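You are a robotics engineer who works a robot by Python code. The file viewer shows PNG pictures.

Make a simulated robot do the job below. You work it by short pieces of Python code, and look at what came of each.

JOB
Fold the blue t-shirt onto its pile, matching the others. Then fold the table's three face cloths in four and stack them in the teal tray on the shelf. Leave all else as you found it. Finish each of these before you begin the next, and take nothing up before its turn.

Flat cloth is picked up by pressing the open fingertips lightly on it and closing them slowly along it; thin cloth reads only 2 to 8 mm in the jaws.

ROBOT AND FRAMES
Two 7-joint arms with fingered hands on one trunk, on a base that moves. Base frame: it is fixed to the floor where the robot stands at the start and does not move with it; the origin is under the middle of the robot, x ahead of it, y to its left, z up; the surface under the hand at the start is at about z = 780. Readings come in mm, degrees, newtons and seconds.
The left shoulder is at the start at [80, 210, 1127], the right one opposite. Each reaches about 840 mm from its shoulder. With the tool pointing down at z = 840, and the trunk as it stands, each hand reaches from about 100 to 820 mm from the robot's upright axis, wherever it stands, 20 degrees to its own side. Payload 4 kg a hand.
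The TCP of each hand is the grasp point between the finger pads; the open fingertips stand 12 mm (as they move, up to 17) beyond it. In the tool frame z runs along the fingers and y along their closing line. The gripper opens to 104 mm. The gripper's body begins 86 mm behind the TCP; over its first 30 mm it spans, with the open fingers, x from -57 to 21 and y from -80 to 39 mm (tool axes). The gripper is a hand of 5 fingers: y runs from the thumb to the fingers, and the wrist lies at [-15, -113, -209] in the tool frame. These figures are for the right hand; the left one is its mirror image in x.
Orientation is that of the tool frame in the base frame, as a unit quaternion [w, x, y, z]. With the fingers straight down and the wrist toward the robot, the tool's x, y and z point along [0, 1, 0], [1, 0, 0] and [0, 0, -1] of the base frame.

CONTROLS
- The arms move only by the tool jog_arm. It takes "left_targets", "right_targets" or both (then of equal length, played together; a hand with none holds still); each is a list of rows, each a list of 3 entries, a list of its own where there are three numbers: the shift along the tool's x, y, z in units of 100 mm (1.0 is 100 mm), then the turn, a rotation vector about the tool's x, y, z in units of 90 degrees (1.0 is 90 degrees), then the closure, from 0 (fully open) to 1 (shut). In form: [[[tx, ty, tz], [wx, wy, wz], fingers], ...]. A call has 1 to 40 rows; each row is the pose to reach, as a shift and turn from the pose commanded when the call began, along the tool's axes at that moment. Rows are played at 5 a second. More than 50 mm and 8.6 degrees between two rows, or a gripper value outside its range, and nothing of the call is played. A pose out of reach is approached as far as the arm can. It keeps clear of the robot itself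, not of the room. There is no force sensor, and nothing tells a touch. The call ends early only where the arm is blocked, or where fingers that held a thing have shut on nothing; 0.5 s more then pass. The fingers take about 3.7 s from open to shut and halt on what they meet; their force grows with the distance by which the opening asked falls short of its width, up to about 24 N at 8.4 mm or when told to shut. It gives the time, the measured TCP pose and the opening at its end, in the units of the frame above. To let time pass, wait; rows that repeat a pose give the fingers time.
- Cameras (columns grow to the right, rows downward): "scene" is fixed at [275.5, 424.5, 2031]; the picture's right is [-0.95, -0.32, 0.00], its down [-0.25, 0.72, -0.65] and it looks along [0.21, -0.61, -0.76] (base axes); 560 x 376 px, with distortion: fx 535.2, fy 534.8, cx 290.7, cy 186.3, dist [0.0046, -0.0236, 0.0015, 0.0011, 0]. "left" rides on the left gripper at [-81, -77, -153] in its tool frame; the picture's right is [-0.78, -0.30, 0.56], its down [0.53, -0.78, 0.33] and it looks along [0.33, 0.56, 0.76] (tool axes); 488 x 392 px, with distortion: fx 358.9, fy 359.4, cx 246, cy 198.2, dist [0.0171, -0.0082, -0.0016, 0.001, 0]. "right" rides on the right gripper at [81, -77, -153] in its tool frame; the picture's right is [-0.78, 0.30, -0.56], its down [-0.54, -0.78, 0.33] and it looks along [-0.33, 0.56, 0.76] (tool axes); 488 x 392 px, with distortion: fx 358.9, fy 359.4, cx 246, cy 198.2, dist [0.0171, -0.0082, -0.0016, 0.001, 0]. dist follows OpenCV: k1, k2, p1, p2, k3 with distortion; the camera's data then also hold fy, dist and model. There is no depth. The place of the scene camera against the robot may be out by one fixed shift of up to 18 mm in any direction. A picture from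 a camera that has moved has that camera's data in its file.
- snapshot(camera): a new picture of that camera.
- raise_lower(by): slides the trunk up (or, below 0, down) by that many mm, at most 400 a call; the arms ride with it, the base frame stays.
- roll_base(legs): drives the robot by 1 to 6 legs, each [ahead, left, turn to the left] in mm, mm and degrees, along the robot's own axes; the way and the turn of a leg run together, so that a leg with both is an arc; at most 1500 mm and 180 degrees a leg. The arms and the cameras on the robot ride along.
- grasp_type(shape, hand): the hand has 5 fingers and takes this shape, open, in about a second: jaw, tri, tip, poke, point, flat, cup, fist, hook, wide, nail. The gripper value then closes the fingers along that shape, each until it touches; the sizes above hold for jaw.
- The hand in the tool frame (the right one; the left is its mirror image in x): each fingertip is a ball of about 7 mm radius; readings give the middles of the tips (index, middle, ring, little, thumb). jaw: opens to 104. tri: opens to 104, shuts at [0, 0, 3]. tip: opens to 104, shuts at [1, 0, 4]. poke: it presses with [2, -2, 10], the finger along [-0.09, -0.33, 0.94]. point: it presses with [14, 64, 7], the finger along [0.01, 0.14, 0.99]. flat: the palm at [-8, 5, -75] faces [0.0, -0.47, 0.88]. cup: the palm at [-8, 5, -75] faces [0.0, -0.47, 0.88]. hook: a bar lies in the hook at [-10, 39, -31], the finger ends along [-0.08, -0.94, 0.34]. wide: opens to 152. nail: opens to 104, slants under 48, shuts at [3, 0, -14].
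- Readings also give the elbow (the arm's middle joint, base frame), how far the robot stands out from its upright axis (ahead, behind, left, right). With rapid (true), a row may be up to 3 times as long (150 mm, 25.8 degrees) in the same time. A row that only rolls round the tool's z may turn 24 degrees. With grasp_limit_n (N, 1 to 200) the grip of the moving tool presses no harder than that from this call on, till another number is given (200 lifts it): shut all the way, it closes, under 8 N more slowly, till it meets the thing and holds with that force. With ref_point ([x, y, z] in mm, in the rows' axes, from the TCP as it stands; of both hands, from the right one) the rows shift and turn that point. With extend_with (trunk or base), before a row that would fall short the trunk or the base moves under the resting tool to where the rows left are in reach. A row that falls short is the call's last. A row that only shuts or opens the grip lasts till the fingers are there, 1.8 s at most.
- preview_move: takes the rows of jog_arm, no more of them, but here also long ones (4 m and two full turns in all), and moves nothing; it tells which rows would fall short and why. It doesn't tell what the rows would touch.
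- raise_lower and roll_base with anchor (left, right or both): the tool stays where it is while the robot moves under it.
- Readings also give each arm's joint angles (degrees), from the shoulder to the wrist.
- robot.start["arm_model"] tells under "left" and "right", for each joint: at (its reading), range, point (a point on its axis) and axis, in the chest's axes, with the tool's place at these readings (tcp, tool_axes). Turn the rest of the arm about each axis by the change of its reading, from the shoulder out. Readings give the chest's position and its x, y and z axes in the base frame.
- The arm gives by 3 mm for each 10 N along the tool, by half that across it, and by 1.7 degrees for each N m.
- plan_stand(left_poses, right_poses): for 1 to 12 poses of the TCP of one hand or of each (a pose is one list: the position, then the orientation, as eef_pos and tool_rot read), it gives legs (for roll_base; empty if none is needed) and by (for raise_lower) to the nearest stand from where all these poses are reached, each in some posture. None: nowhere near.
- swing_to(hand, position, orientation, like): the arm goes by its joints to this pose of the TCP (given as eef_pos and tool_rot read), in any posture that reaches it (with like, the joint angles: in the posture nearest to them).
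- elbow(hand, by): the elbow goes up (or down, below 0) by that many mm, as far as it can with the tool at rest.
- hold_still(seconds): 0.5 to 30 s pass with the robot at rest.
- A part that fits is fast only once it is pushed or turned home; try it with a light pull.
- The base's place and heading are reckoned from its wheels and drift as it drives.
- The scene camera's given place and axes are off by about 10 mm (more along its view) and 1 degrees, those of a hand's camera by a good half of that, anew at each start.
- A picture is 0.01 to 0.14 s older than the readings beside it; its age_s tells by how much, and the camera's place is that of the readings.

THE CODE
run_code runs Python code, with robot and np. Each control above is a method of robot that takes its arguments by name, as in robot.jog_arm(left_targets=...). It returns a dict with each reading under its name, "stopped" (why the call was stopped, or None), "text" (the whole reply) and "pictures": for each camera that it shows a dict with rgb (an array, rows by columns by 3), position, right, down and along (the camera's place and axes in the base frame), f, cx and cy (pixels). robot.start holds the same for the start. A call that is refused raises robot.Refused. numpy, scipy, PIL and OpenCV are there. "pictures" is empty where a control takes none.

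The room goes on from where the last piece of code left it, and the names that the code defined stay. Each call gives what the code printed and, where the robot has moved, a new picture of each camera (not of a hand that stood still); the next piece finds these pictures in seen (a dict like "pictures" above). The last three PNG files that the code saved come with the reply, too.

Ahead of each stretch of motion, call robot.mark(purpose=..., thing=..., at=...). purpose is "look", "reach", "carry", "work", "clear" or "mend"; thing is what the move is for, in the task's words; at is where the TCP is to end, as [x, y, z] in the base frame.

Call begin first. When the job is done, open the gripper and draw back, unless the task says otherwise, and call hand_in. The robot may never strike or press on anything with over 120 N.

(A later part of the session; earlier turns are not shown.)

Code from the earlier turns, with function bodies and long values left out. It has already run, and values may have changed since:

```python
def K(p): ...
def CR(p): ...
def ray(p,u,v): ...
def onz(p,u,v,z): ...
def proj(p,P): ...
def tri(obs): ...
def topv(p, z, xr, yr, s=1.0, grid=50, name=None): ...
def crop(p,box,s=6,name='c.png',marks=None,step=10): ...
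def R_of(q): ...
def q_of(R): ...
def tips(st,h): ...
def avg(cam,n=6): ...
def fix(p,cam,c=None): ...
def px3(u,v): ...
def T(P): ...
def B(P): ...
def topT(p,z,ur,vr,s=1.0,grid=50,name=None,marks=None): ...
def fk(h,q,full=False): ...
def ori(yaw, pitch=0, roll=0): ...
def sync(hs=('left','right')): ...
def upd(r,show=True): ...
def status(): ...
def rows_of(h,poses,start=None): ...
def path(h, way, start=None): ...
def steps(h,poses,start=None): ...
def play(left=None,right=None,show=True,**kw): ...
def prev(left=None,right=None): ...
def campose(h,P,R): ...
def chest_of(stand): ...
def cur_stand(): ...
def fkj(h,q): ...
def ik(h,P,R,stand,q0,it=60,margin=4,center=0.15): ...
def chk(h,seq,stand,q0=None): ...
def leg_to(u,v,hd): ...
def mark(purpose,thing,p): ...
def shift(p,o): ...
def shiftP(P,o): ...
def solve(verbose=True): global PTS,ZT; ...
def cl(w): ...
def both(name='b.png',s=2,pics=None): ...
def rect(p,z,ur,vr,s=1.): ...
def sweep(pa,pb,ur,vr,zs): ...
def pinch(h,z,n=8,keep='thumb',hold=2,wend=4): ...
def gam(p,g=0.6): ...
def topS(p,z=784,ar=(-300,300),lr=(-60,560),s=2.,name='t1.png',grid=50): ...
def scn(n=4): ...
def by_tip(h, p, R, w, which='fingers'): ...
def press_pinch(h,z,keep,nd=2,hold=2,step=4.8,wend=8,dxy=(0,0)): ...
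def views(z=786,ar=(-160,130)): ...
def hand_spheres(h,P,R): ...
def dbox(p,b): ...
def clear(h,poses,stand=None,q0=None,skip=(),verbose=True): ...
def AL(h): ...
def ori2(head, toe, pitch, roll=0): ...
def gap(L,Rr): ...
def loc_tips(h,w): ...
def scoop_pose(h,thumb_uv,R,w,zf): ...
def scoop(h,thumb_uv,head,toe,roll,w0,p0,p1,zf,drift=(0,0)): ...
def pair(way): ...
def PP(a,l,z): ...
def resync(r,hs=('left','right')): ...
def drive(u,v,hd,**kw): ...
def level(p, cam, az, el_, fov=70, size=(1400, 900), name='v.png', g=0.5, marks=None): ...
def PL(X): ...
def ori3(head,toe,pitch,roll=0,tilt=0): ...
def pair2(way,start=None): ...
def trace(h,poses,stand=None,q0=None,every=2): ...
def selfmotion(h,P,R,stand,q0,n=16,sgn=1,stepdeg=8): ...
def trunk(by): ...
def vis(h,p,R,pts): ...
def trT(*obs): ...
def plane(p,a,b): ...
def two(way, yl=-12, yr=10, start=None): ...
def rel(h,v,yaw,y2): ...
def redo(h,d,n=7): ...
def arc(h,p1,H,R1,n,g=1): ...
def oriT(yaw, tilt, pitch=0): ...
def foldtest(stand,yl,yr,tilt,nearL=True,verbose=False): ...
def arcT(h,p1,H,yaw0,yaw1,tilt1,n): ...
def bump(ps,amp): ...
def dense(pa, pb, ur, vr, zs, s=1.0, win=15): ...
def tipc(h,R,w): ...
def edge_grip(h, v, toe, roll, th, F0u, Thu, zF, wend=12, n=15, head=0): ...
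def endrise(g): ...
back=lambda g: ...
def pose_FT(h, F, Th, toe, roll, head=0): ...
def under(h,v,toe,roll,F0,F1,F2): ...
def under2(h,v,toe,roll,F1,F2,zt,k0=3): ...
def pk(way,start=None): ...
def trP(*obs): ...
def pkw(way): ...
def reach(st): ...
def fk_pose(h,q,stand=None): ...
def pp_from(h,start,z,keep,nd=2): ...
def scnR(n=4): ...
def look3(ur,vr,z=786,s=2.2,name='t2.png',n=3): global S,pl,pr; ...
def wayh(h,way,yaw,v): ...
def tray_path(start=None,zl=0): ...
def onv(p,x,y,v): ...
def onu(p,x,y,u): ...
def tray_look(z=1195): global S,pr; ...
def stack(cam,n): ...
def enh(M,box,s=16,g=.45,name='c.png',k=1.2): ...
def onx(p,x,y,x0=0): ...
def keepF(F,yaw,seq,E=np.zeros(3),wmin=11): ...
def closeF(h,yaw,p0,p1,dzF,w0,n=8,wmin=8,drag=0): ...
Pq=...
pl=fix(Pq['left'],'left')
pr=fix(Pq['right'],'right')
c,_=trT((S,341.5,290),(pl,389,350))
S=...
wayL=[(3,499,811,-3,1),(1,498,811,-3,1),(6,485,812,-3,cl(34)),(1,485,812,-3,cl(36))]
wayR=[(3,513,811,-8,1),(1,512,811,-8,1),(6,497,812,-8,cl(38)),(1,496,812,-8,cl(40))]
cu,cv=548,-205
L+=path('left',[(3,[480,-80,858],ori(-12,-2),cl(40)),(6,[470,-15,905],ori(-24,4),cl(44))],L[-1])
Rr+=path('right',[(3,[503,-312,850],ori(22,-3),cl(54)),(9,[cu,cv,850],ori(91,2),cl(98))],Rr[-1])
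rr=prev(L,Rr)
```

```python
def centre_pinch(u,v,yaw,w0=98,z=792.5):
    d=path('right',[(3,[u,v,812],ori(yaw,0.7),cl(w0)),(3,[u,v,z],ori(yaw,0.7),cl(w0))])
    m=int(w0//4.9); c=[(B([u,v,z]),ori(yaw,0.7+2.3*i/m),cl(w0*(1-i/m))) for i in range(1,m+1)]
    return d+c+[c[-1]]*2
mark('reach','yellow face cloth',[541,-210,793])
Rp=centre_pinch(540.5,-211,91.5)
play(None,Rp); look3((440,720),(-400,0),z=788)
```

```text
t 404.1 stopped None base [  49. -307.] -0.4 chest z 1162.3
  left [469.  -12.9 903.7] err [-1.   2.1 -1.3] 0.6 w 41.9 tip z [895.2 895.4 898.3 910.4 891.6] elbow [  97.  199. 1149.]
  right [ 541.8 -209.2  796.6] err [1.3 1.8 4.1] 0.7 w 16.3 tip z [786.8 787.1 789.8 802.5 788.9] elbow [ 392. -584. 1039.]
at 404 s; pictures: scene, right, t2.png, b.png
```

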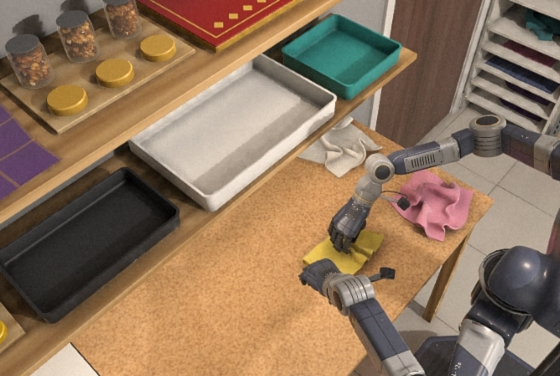

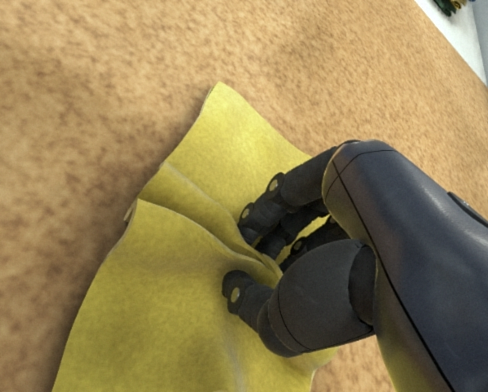

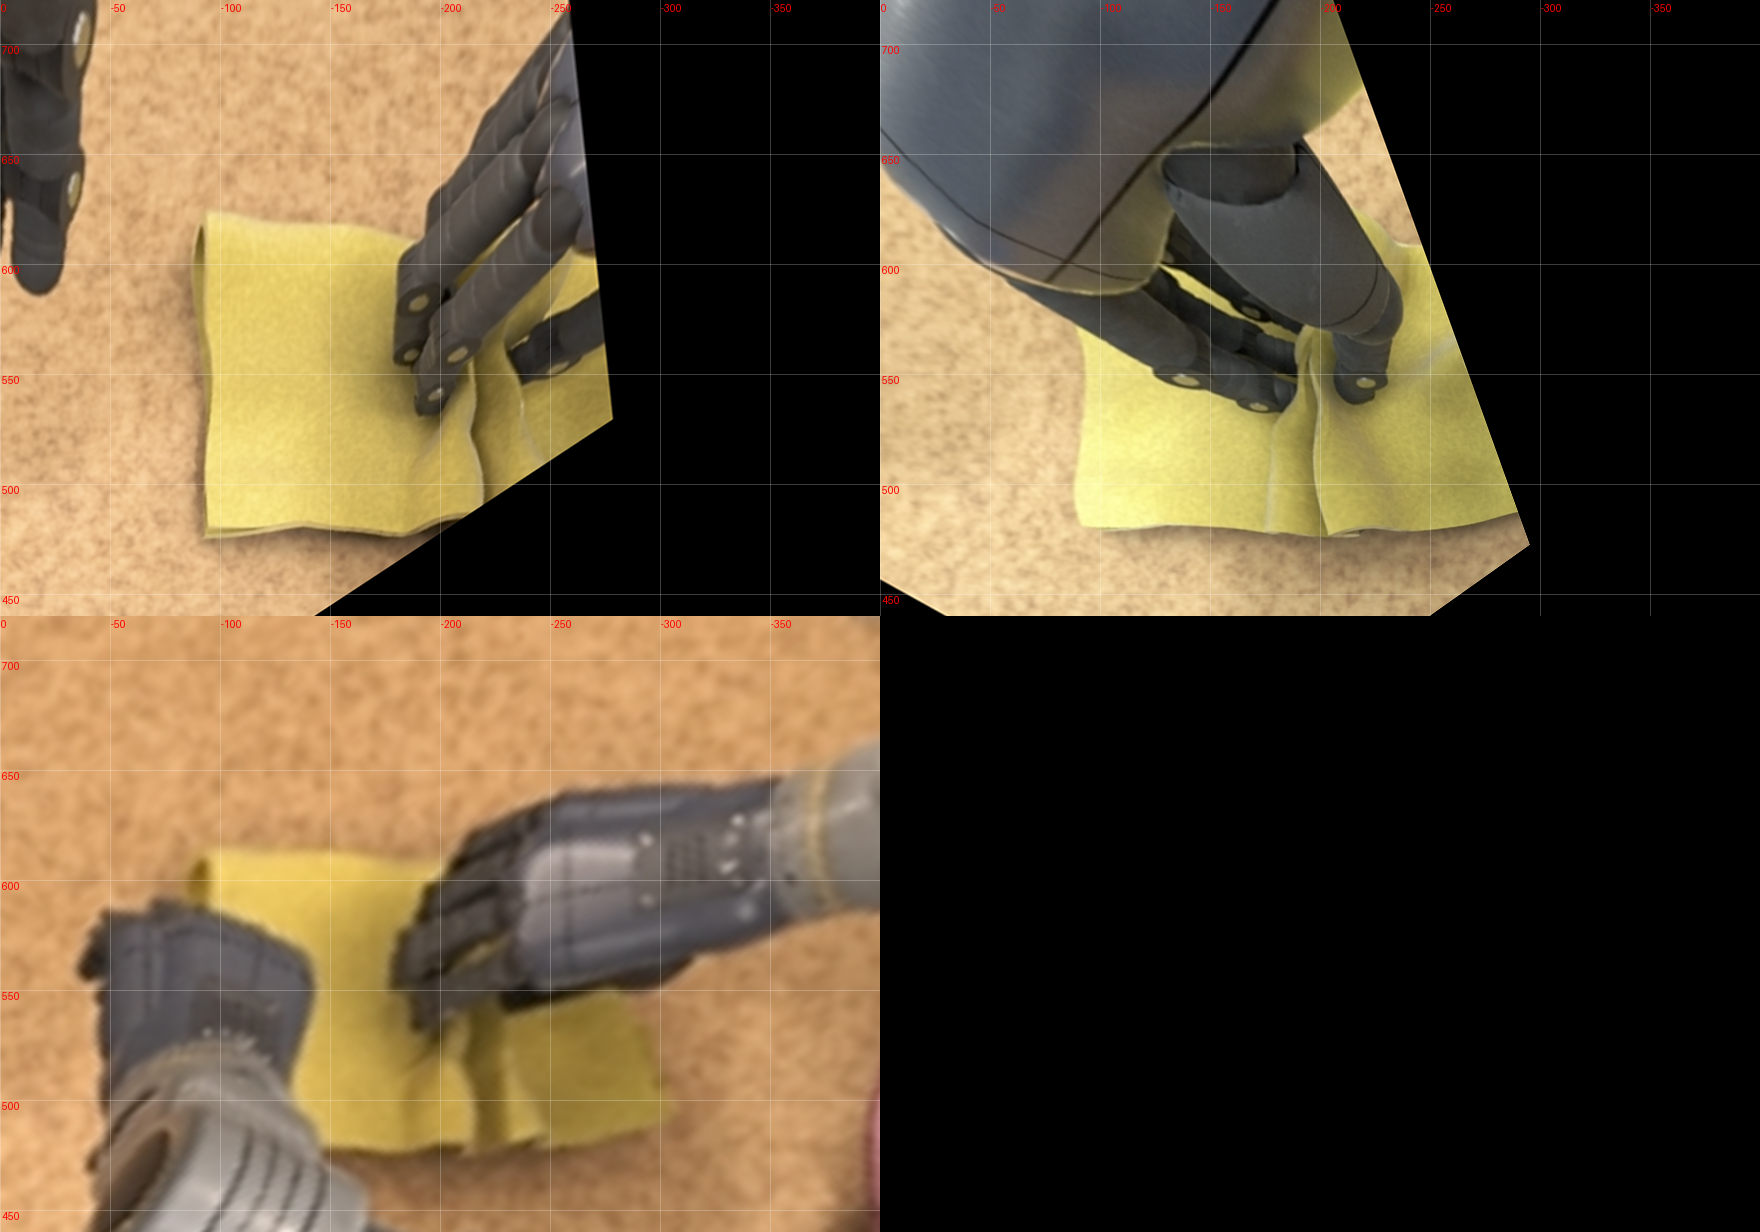

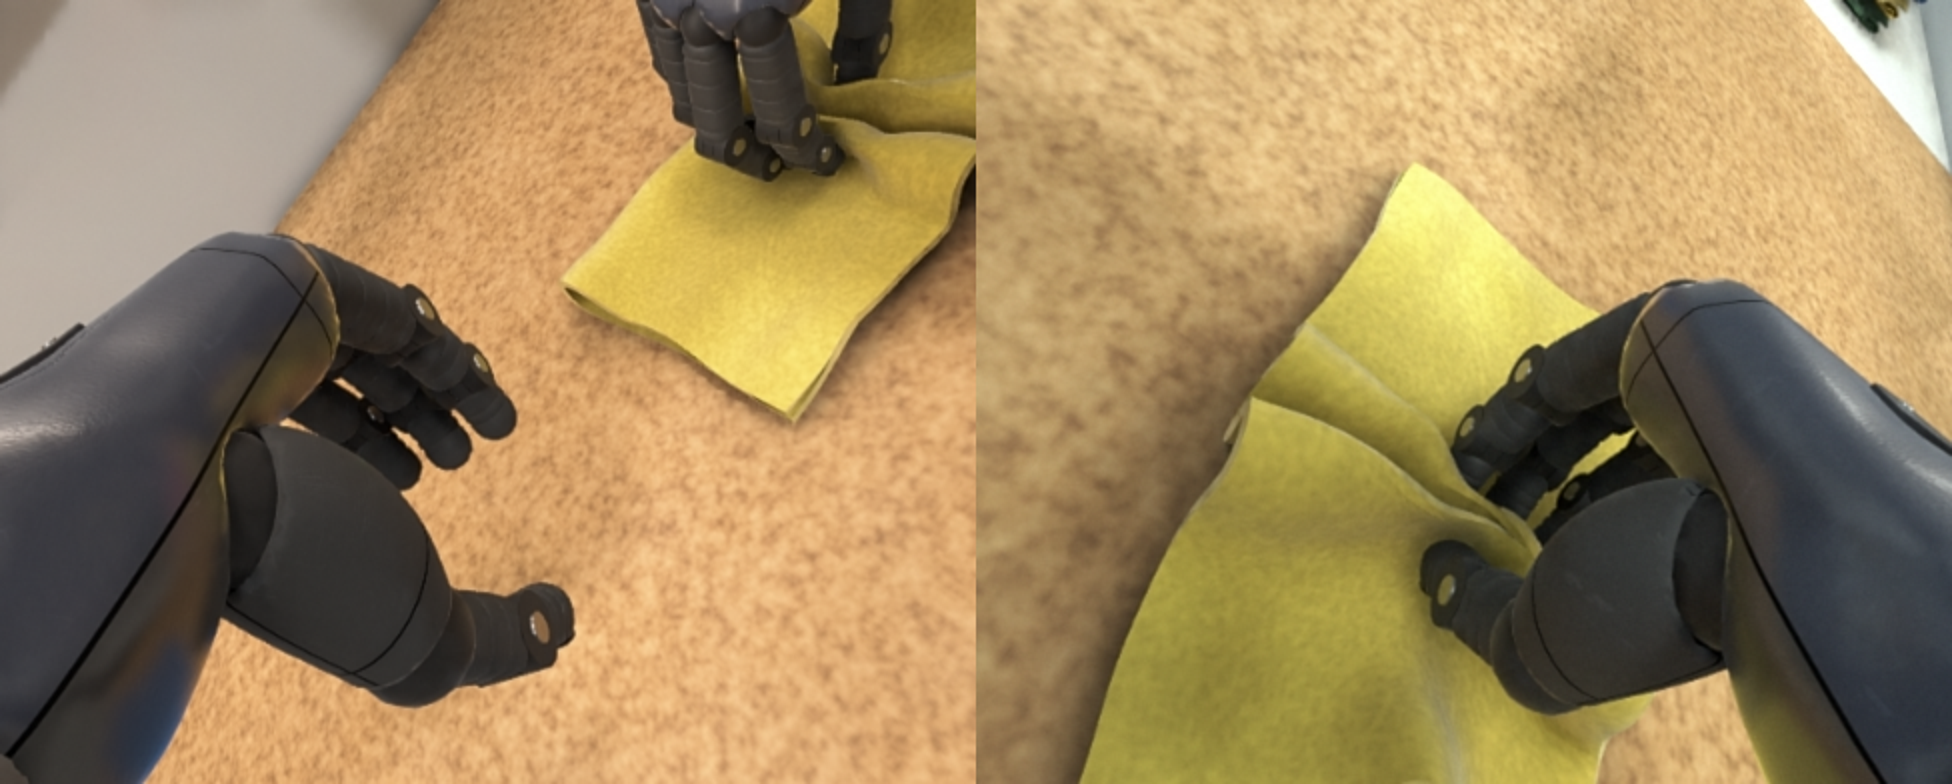

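```python
mark('mend','yellow face cloth',[541,-210,815])
u,v,yaw=540.5,-211,91.5
op=[(B([u,v,793.0]),ori(yaw,3-2.3*i/17),cl(17+ (100-17)*i/17)) for i in range(1,18)]
op+=[op[-1]]
op+=path('right',[(2,[u,v,812],ori(yaw,1),cl(98)),(6,[u,v,815],ori(yaw,2),cl(66))],op[-1])
play(None,op); look3((440,720),(-400,0),z=788)
```

```text
t 410.5 stopped None base [  49. -307.] -0.4 chest z 1162.2
  left [469.3 -12.9 903.7] err [-0.7  2.1 -1.3] 0.6 w 41.9 tip z [895.2 895.4 898.3 910.4 891.6] elbow [  97.  199. 1149.]
  right [ 541.  -209.6  817.2] err [0.5 1.4 2.2] 0.6 w 67.6 tip z [807.7 807.6 812.3 823.6 805.2] elbow [ 398. -586. 1051.]
at 411 s; pictures: scene, right, t2.png, b.png
```

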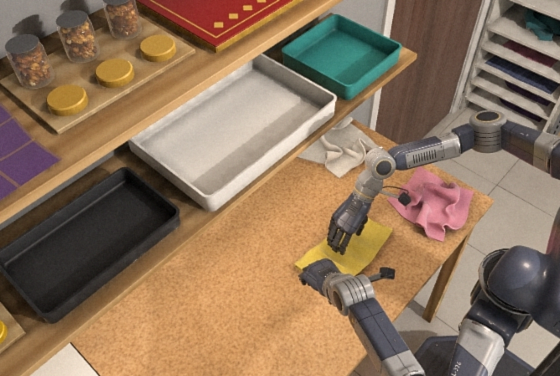

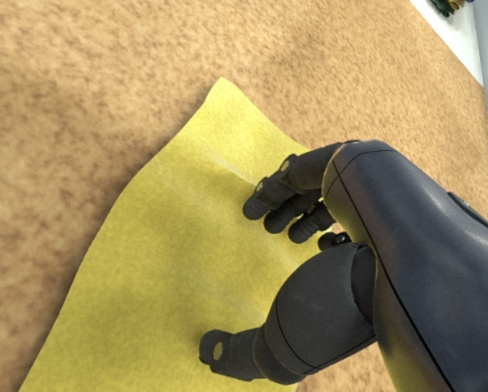

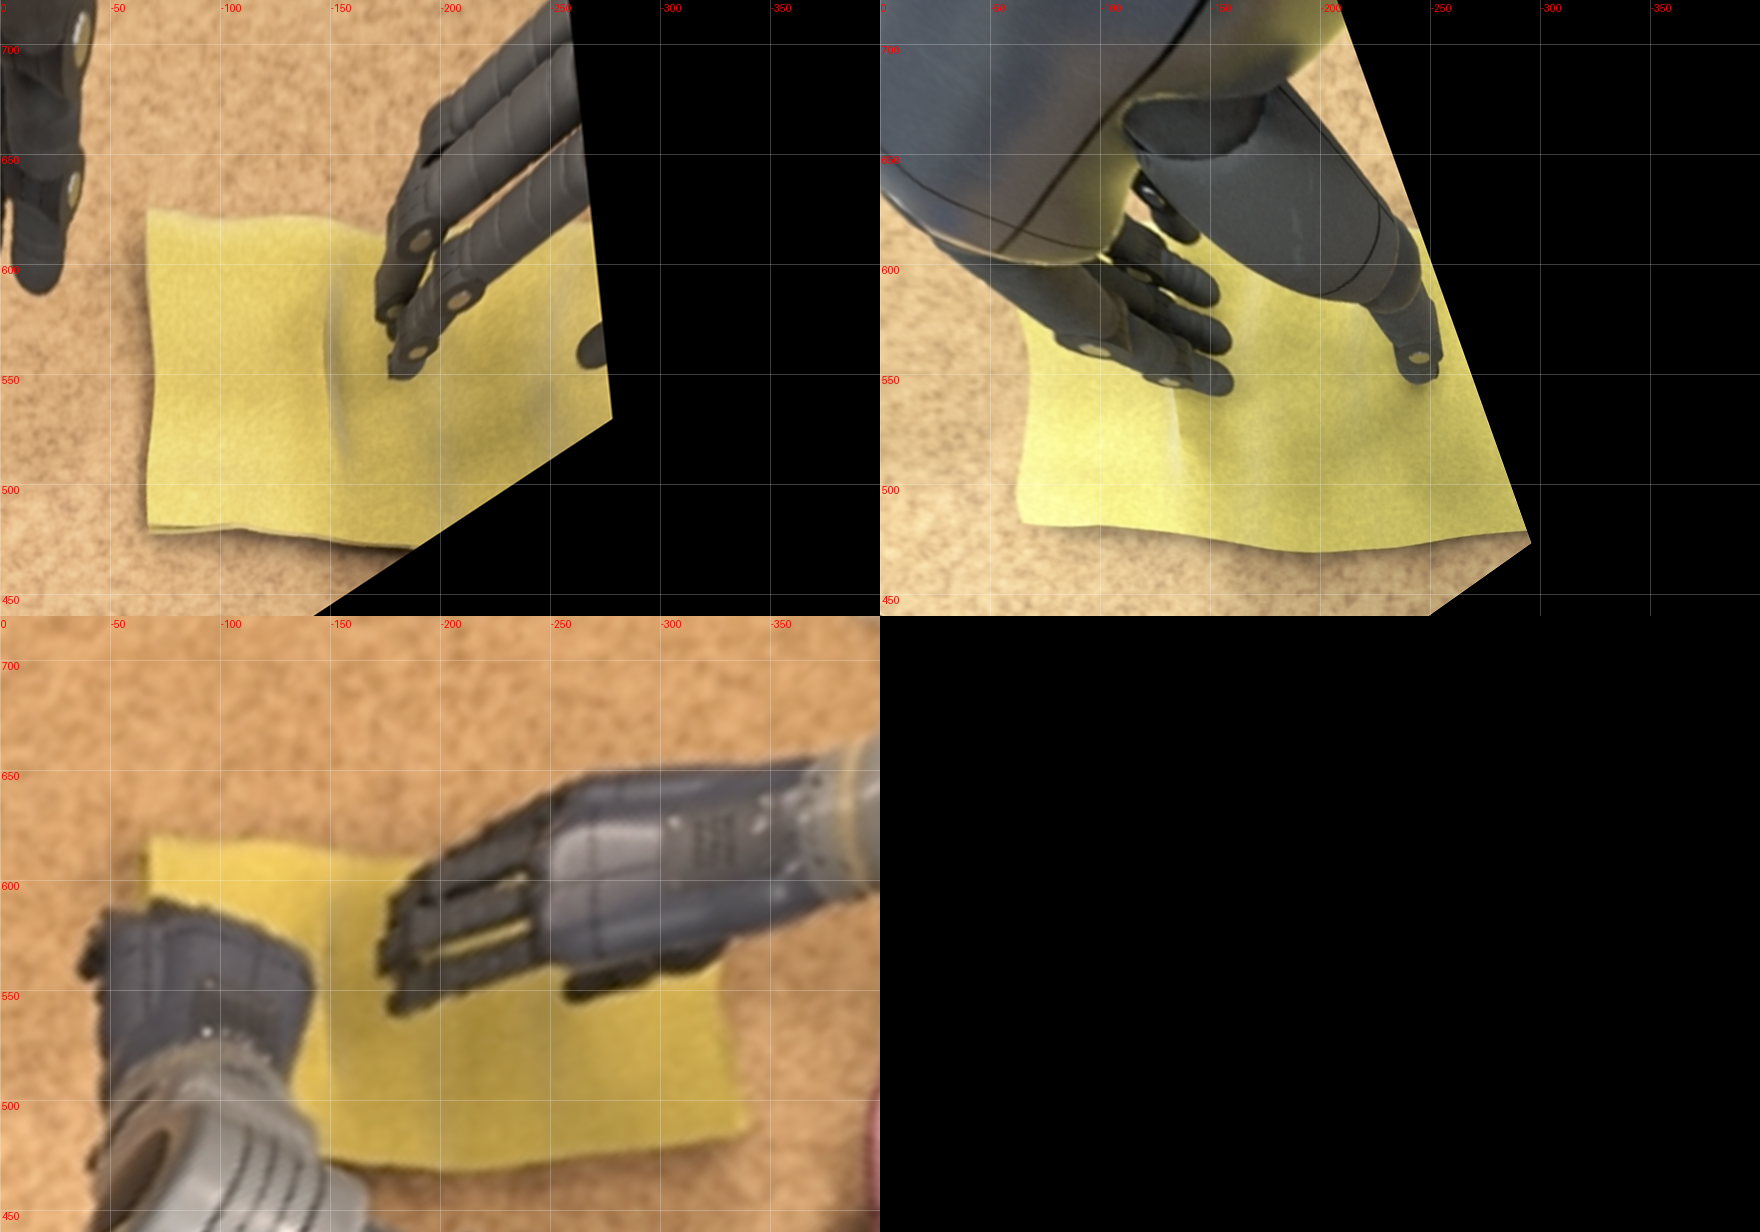

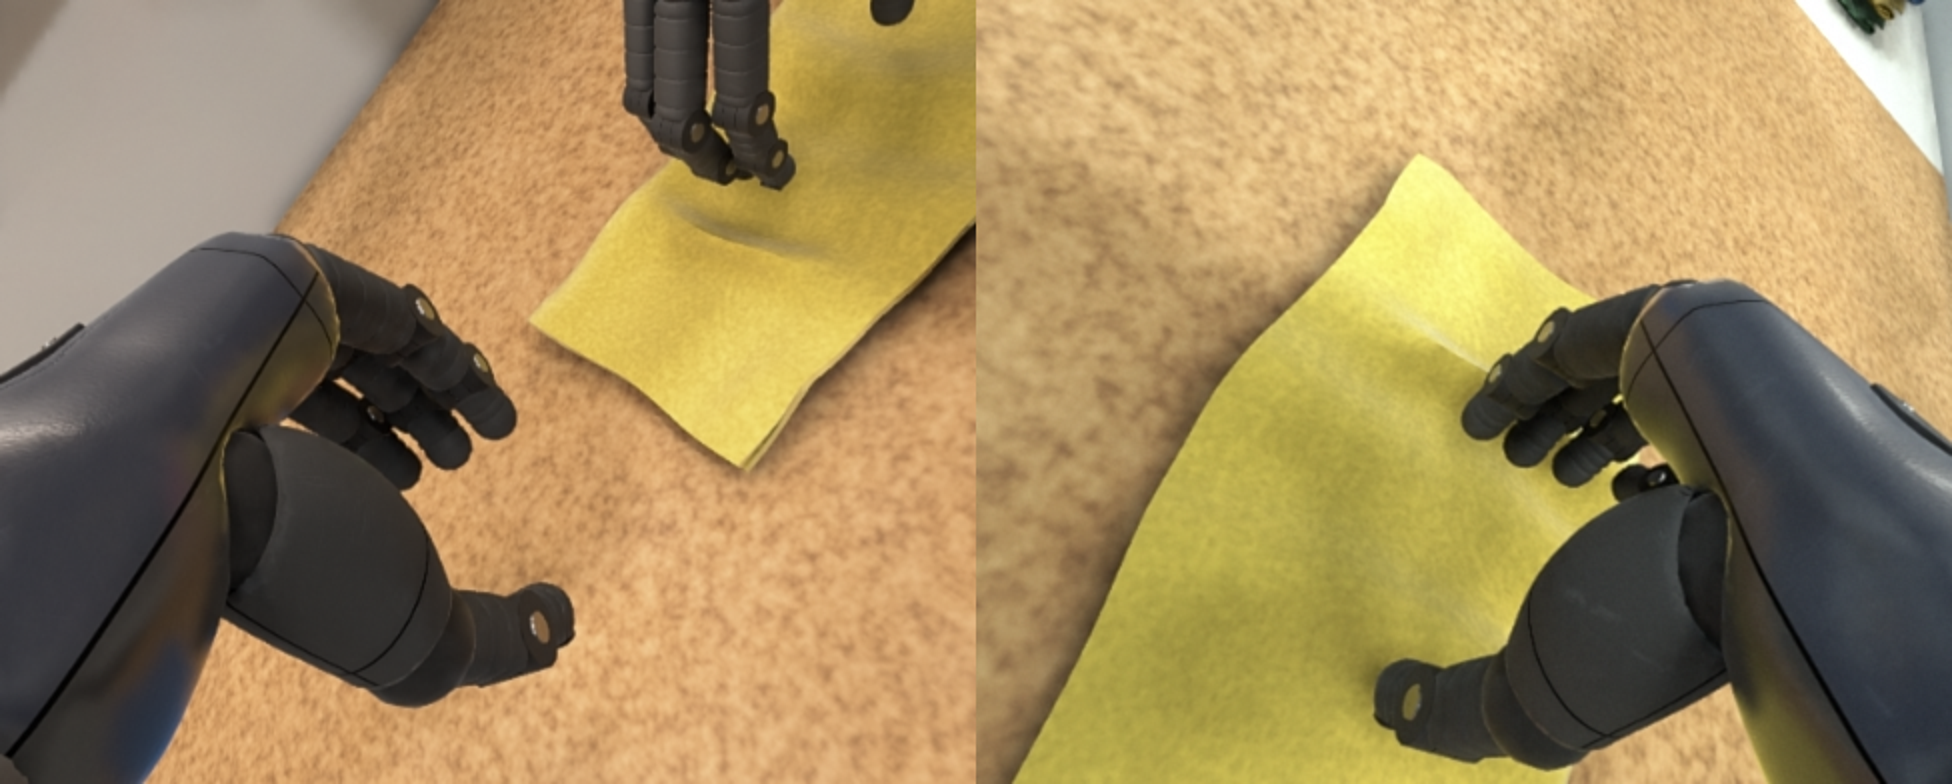

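```python
mark('work','yellow face cloth',[541,-210,793])
u,v,yaw=542,-210,91.5
d=path('right',[(4,[u,v,806],ori(yaw,2),cl(50)),(2,[u,v,792.5],ori(yaw,2),cl(50))])
c=[(B([u,v,792.5]),ori(yaw,2),cl(w)) for w in (45,40,35,30,25,20,20)]
play(None,d+c); look3((440,720),(-400,0),z=788)
```

```text
t 414.4 stopped None base [  49. -307.] -0.4 chest z 1163.2
  left [469.1 -12.9 903.7] err [-0.9  2.1 -1.3] 0.6 w 41.9 tip z [895.2 895.4 898.3 910.4 891.6] elbow [  97.  199. 1150.]
  right [ 542.7 -208.3  796. ] err [0.7 1.7 3.5] 0.7 w 19.1 tip z [786.1 787.2 788.8 803.1 789.3] elbow [ 395. -581. 1043.]
at 414 s; pictures: scene, right, t2.png, b.png
```

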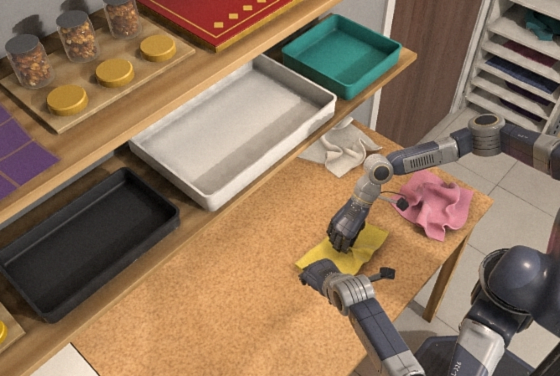

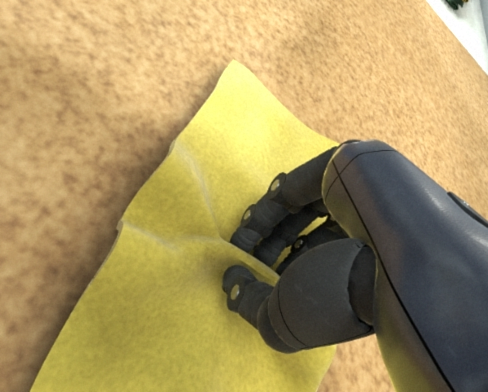

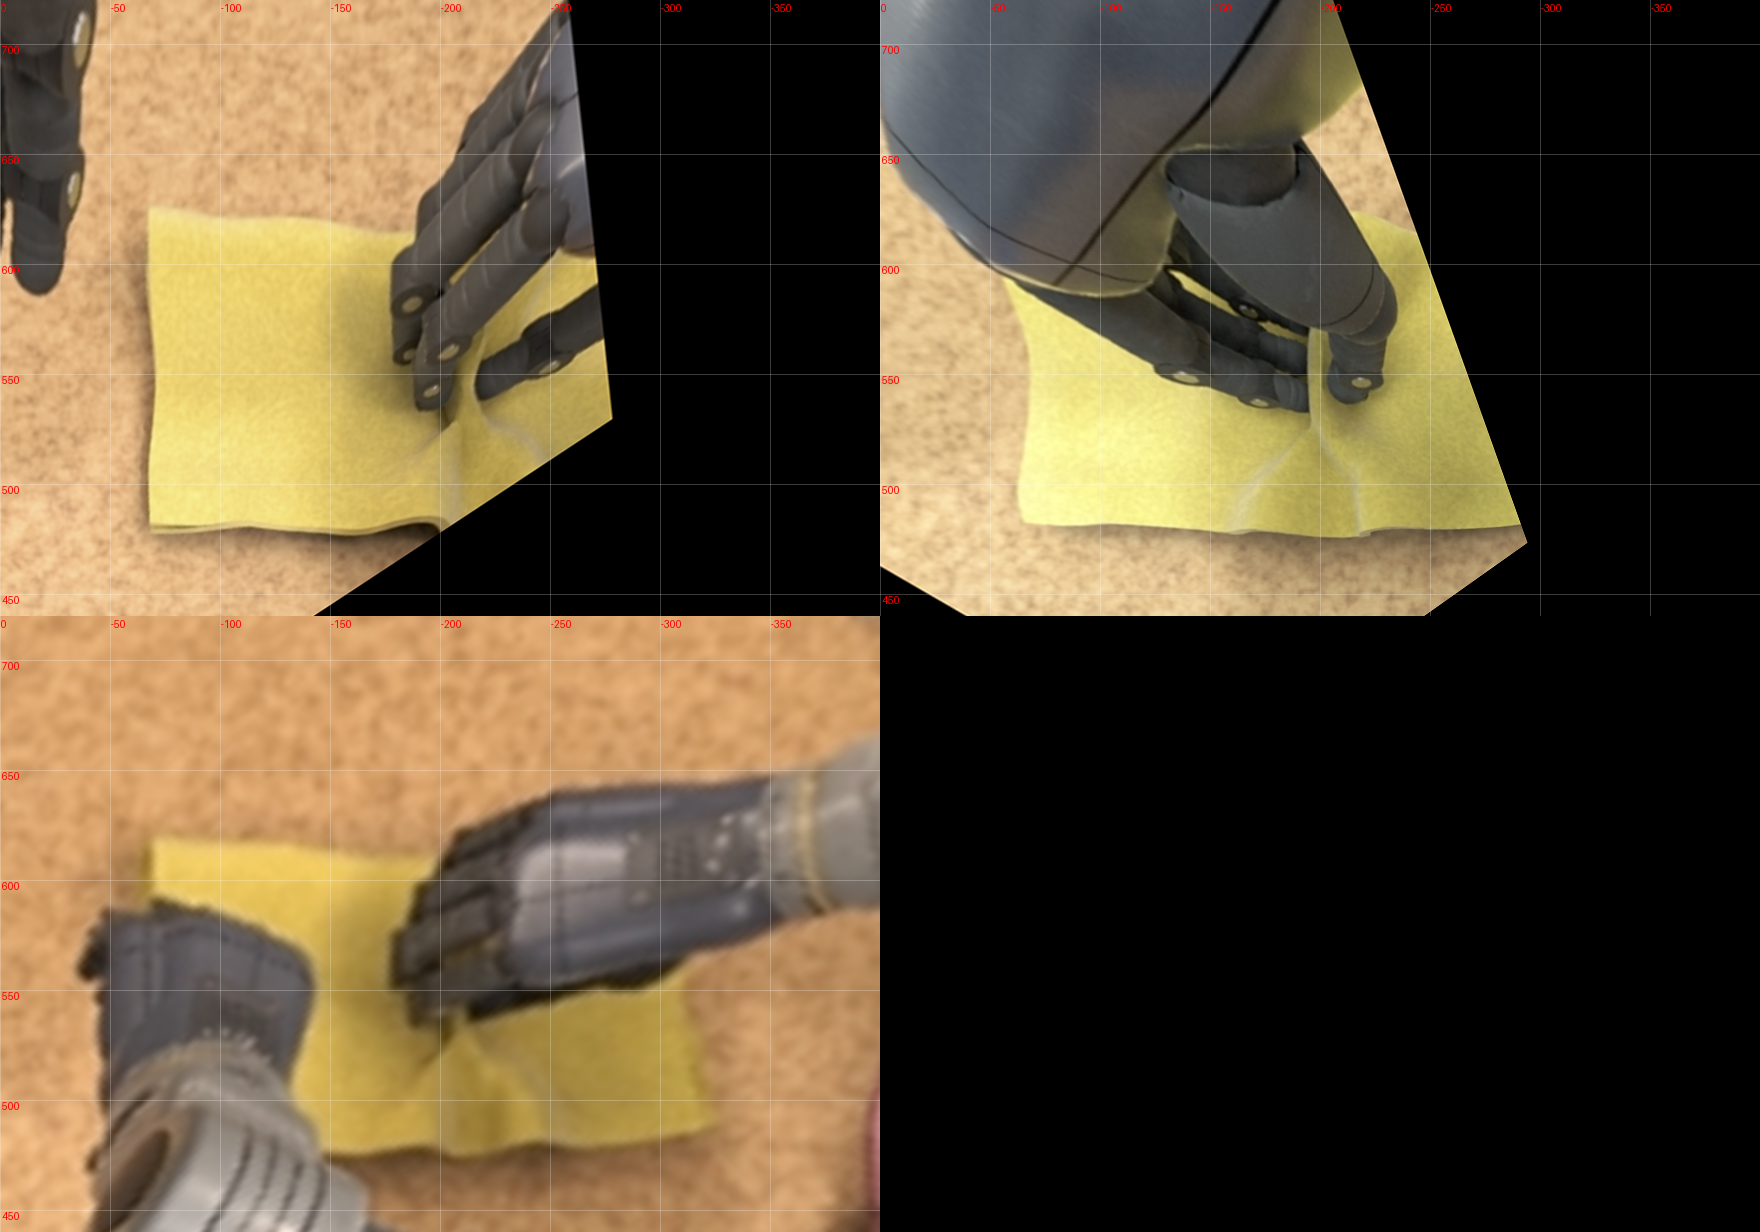

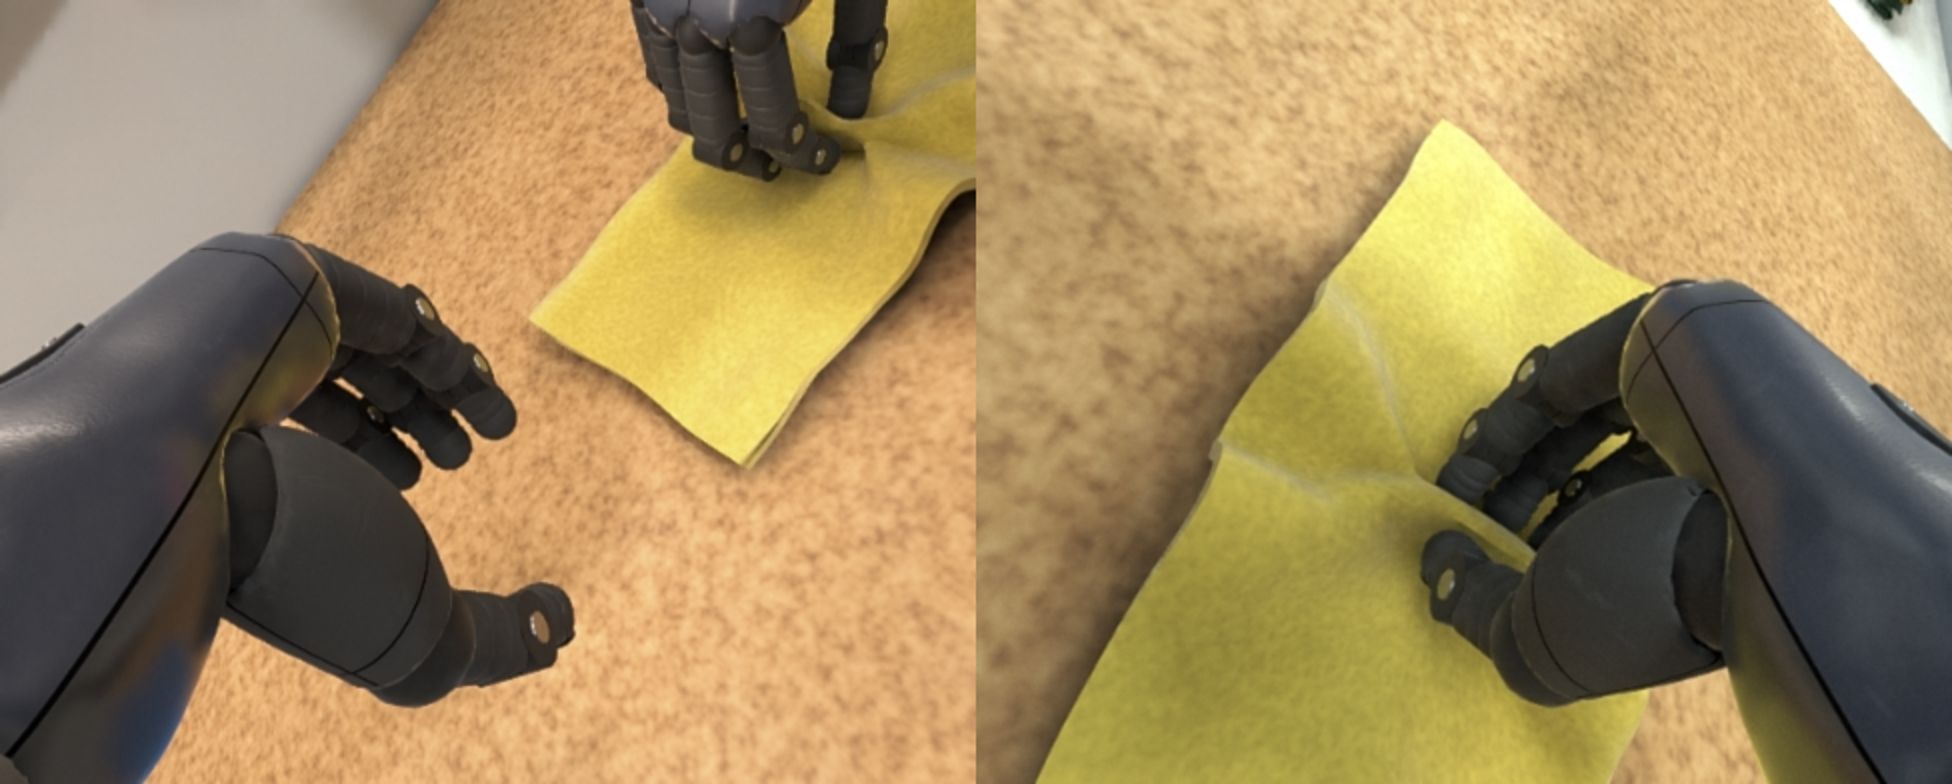

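```python
c=[(B([u,v,792.5]),ori(yaw,2.5),cl(w)) for w in (15,10,5,0,0,0)]
c+=path('right',[(4,[u,v,845],ori(yaw,2.5),1)],c[-1])
play(None,c); look3((440,720),(-400,0),z=788)
```

```text
t 417.4 stopped None base [  49. -307.] -0.4 chest z 1163.4
  left [469.4 -12.9 903.7] err [-0.6  2.1 -1.3] 0.6 w 41.9 tip z [895.2 895.4 898.3 910.4 891.6] elbow [  97.  199. 1150.]
  right [ 542.4 -208.4  847.8] err [0.4 1.6 2.8] 0.5 w 6.6 tip z [837.2 838.3 841.4 854.8 839.8] elbow [ 402. -590. 1068.]
at 418 s; pictures: scene, right, t2.png, b.png
```

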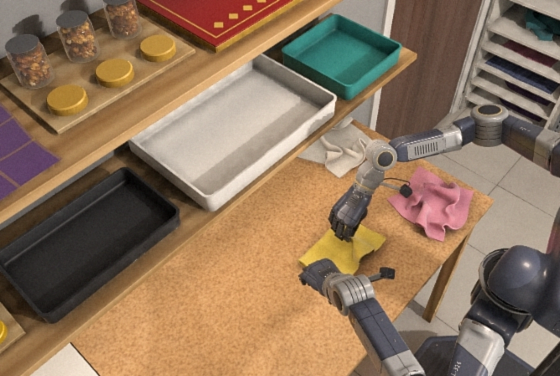

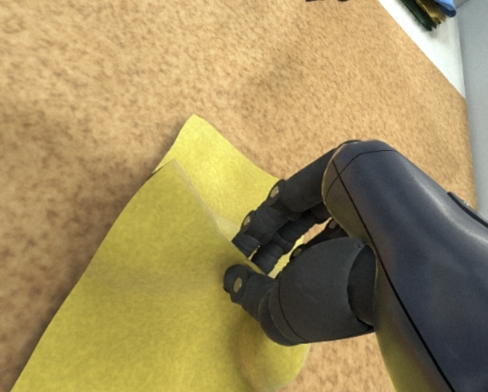

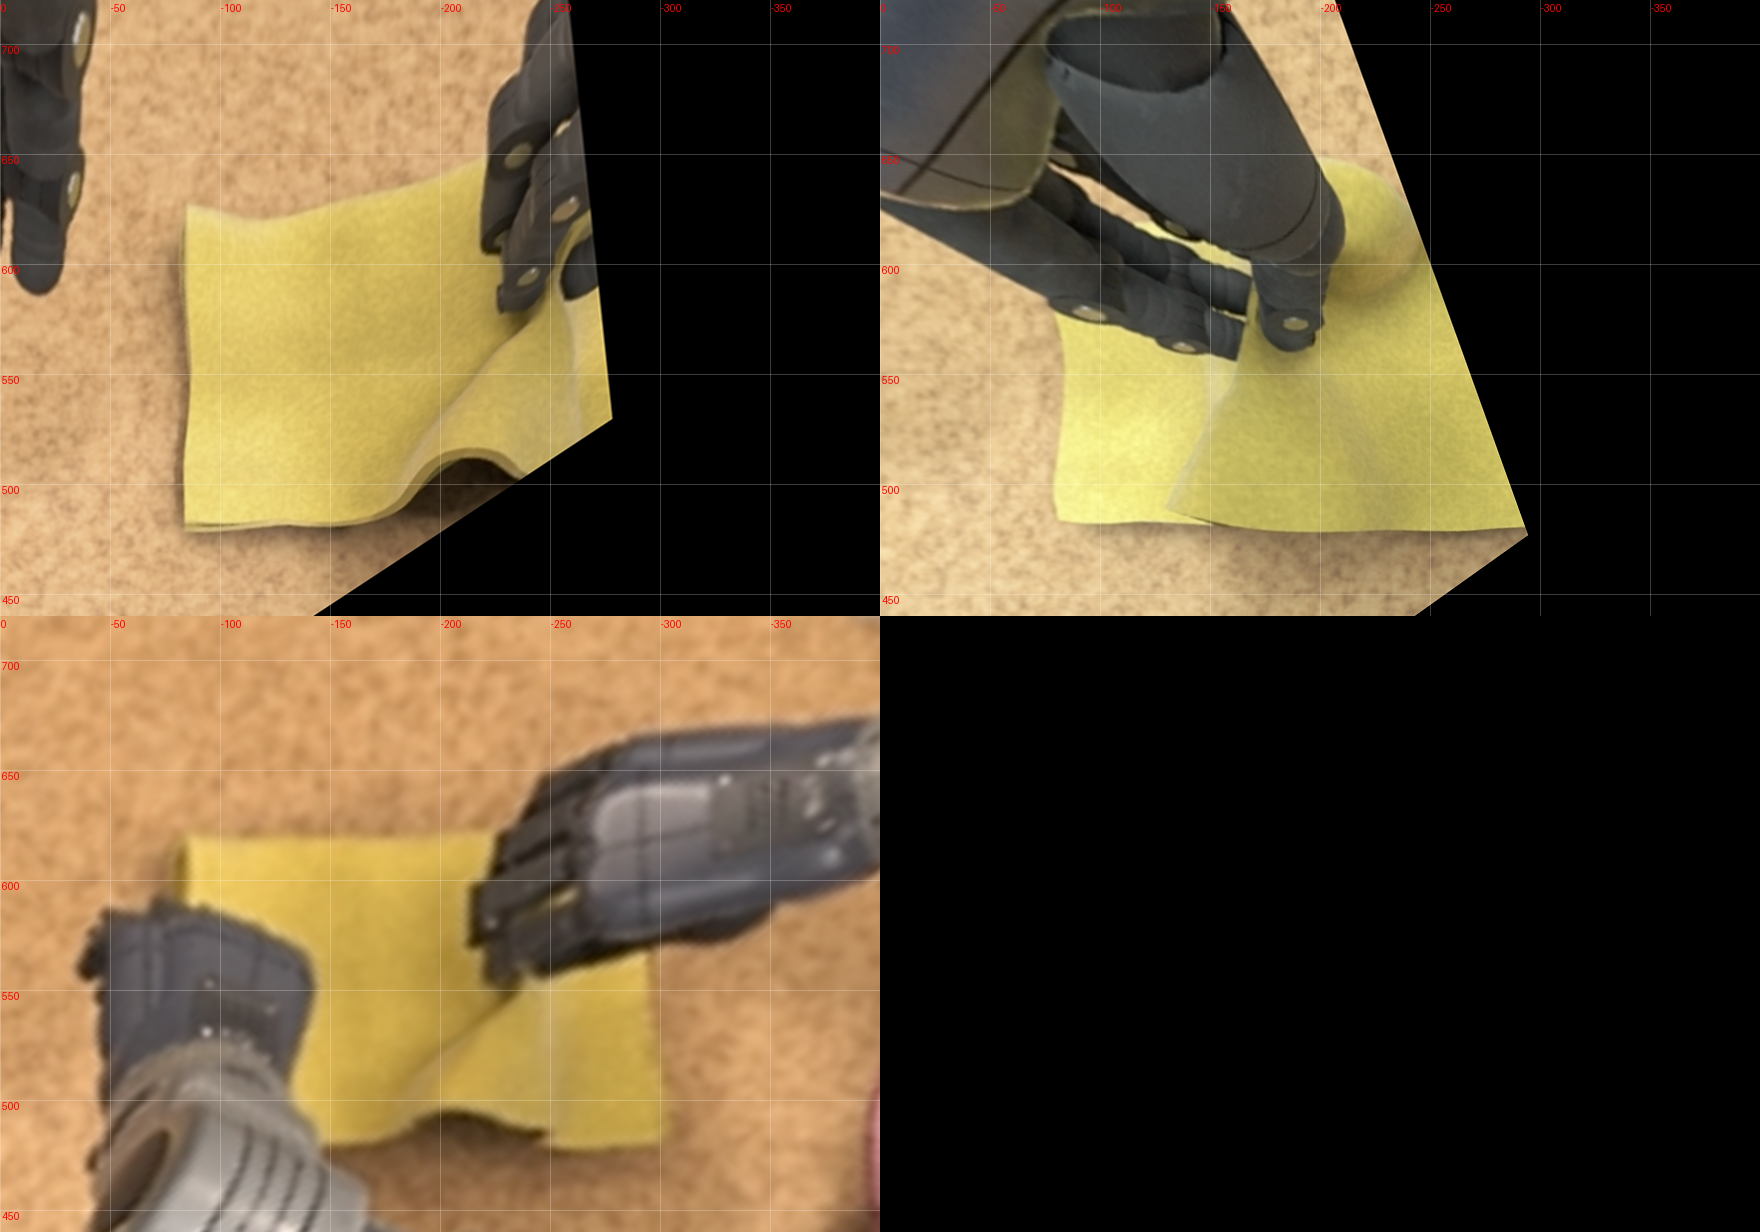

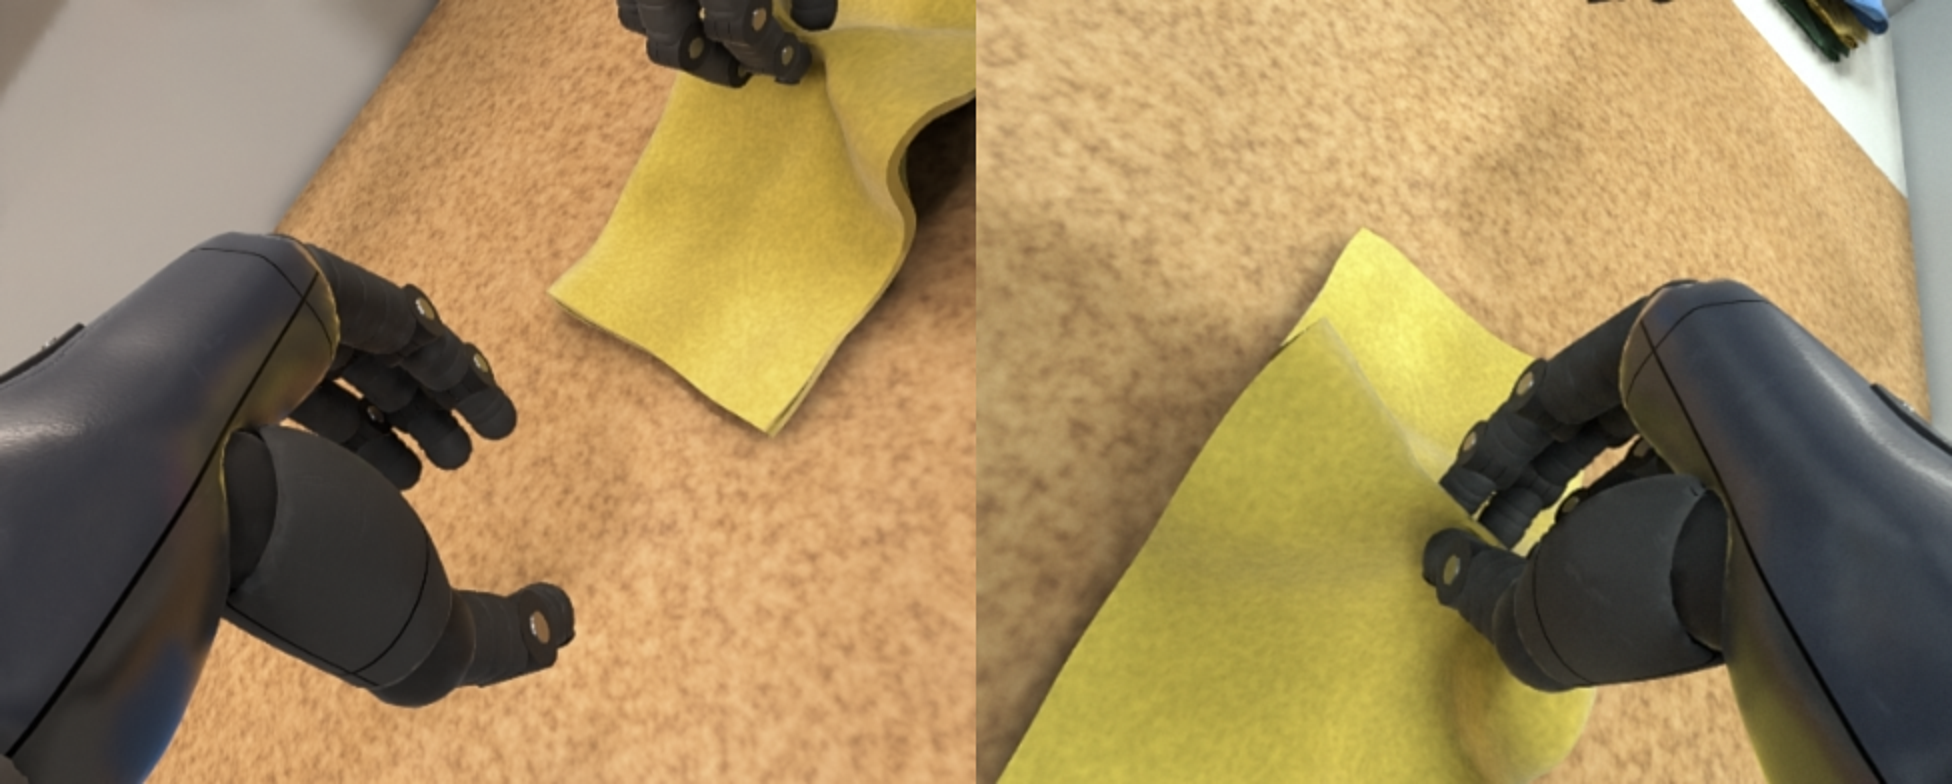

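```python
v2=-200.5
c=path('right',[(4,[u,-206,832],ori(yaw,2.5),cl(22)),(7,[u,v2,826],ori(yaw,2),cl(62))])
play(None,c); look3((440,720),(-400,0),z=788)
```

```text
t 420.1 stopped None base [  49. -307.] -0.4 chest z 1163.4
  left [469.3 -12.9 903.7] err [-0.7  2.1 -1.3] 0.6 w 41.9 tip z [895.2 895.4 898.3 910.4 891.6] elbow [  97.  199. 1150.]
  right [ 542.9 -199.4  828.7] err [0.9 1.1 2.7] 0.7 w 63.0 tip z [819.  818.9 822.3 835.3 816.2] elbow [ 402. -578. 1059.]
at 420 s; pictures: scene, right, t2.png, b.png
```

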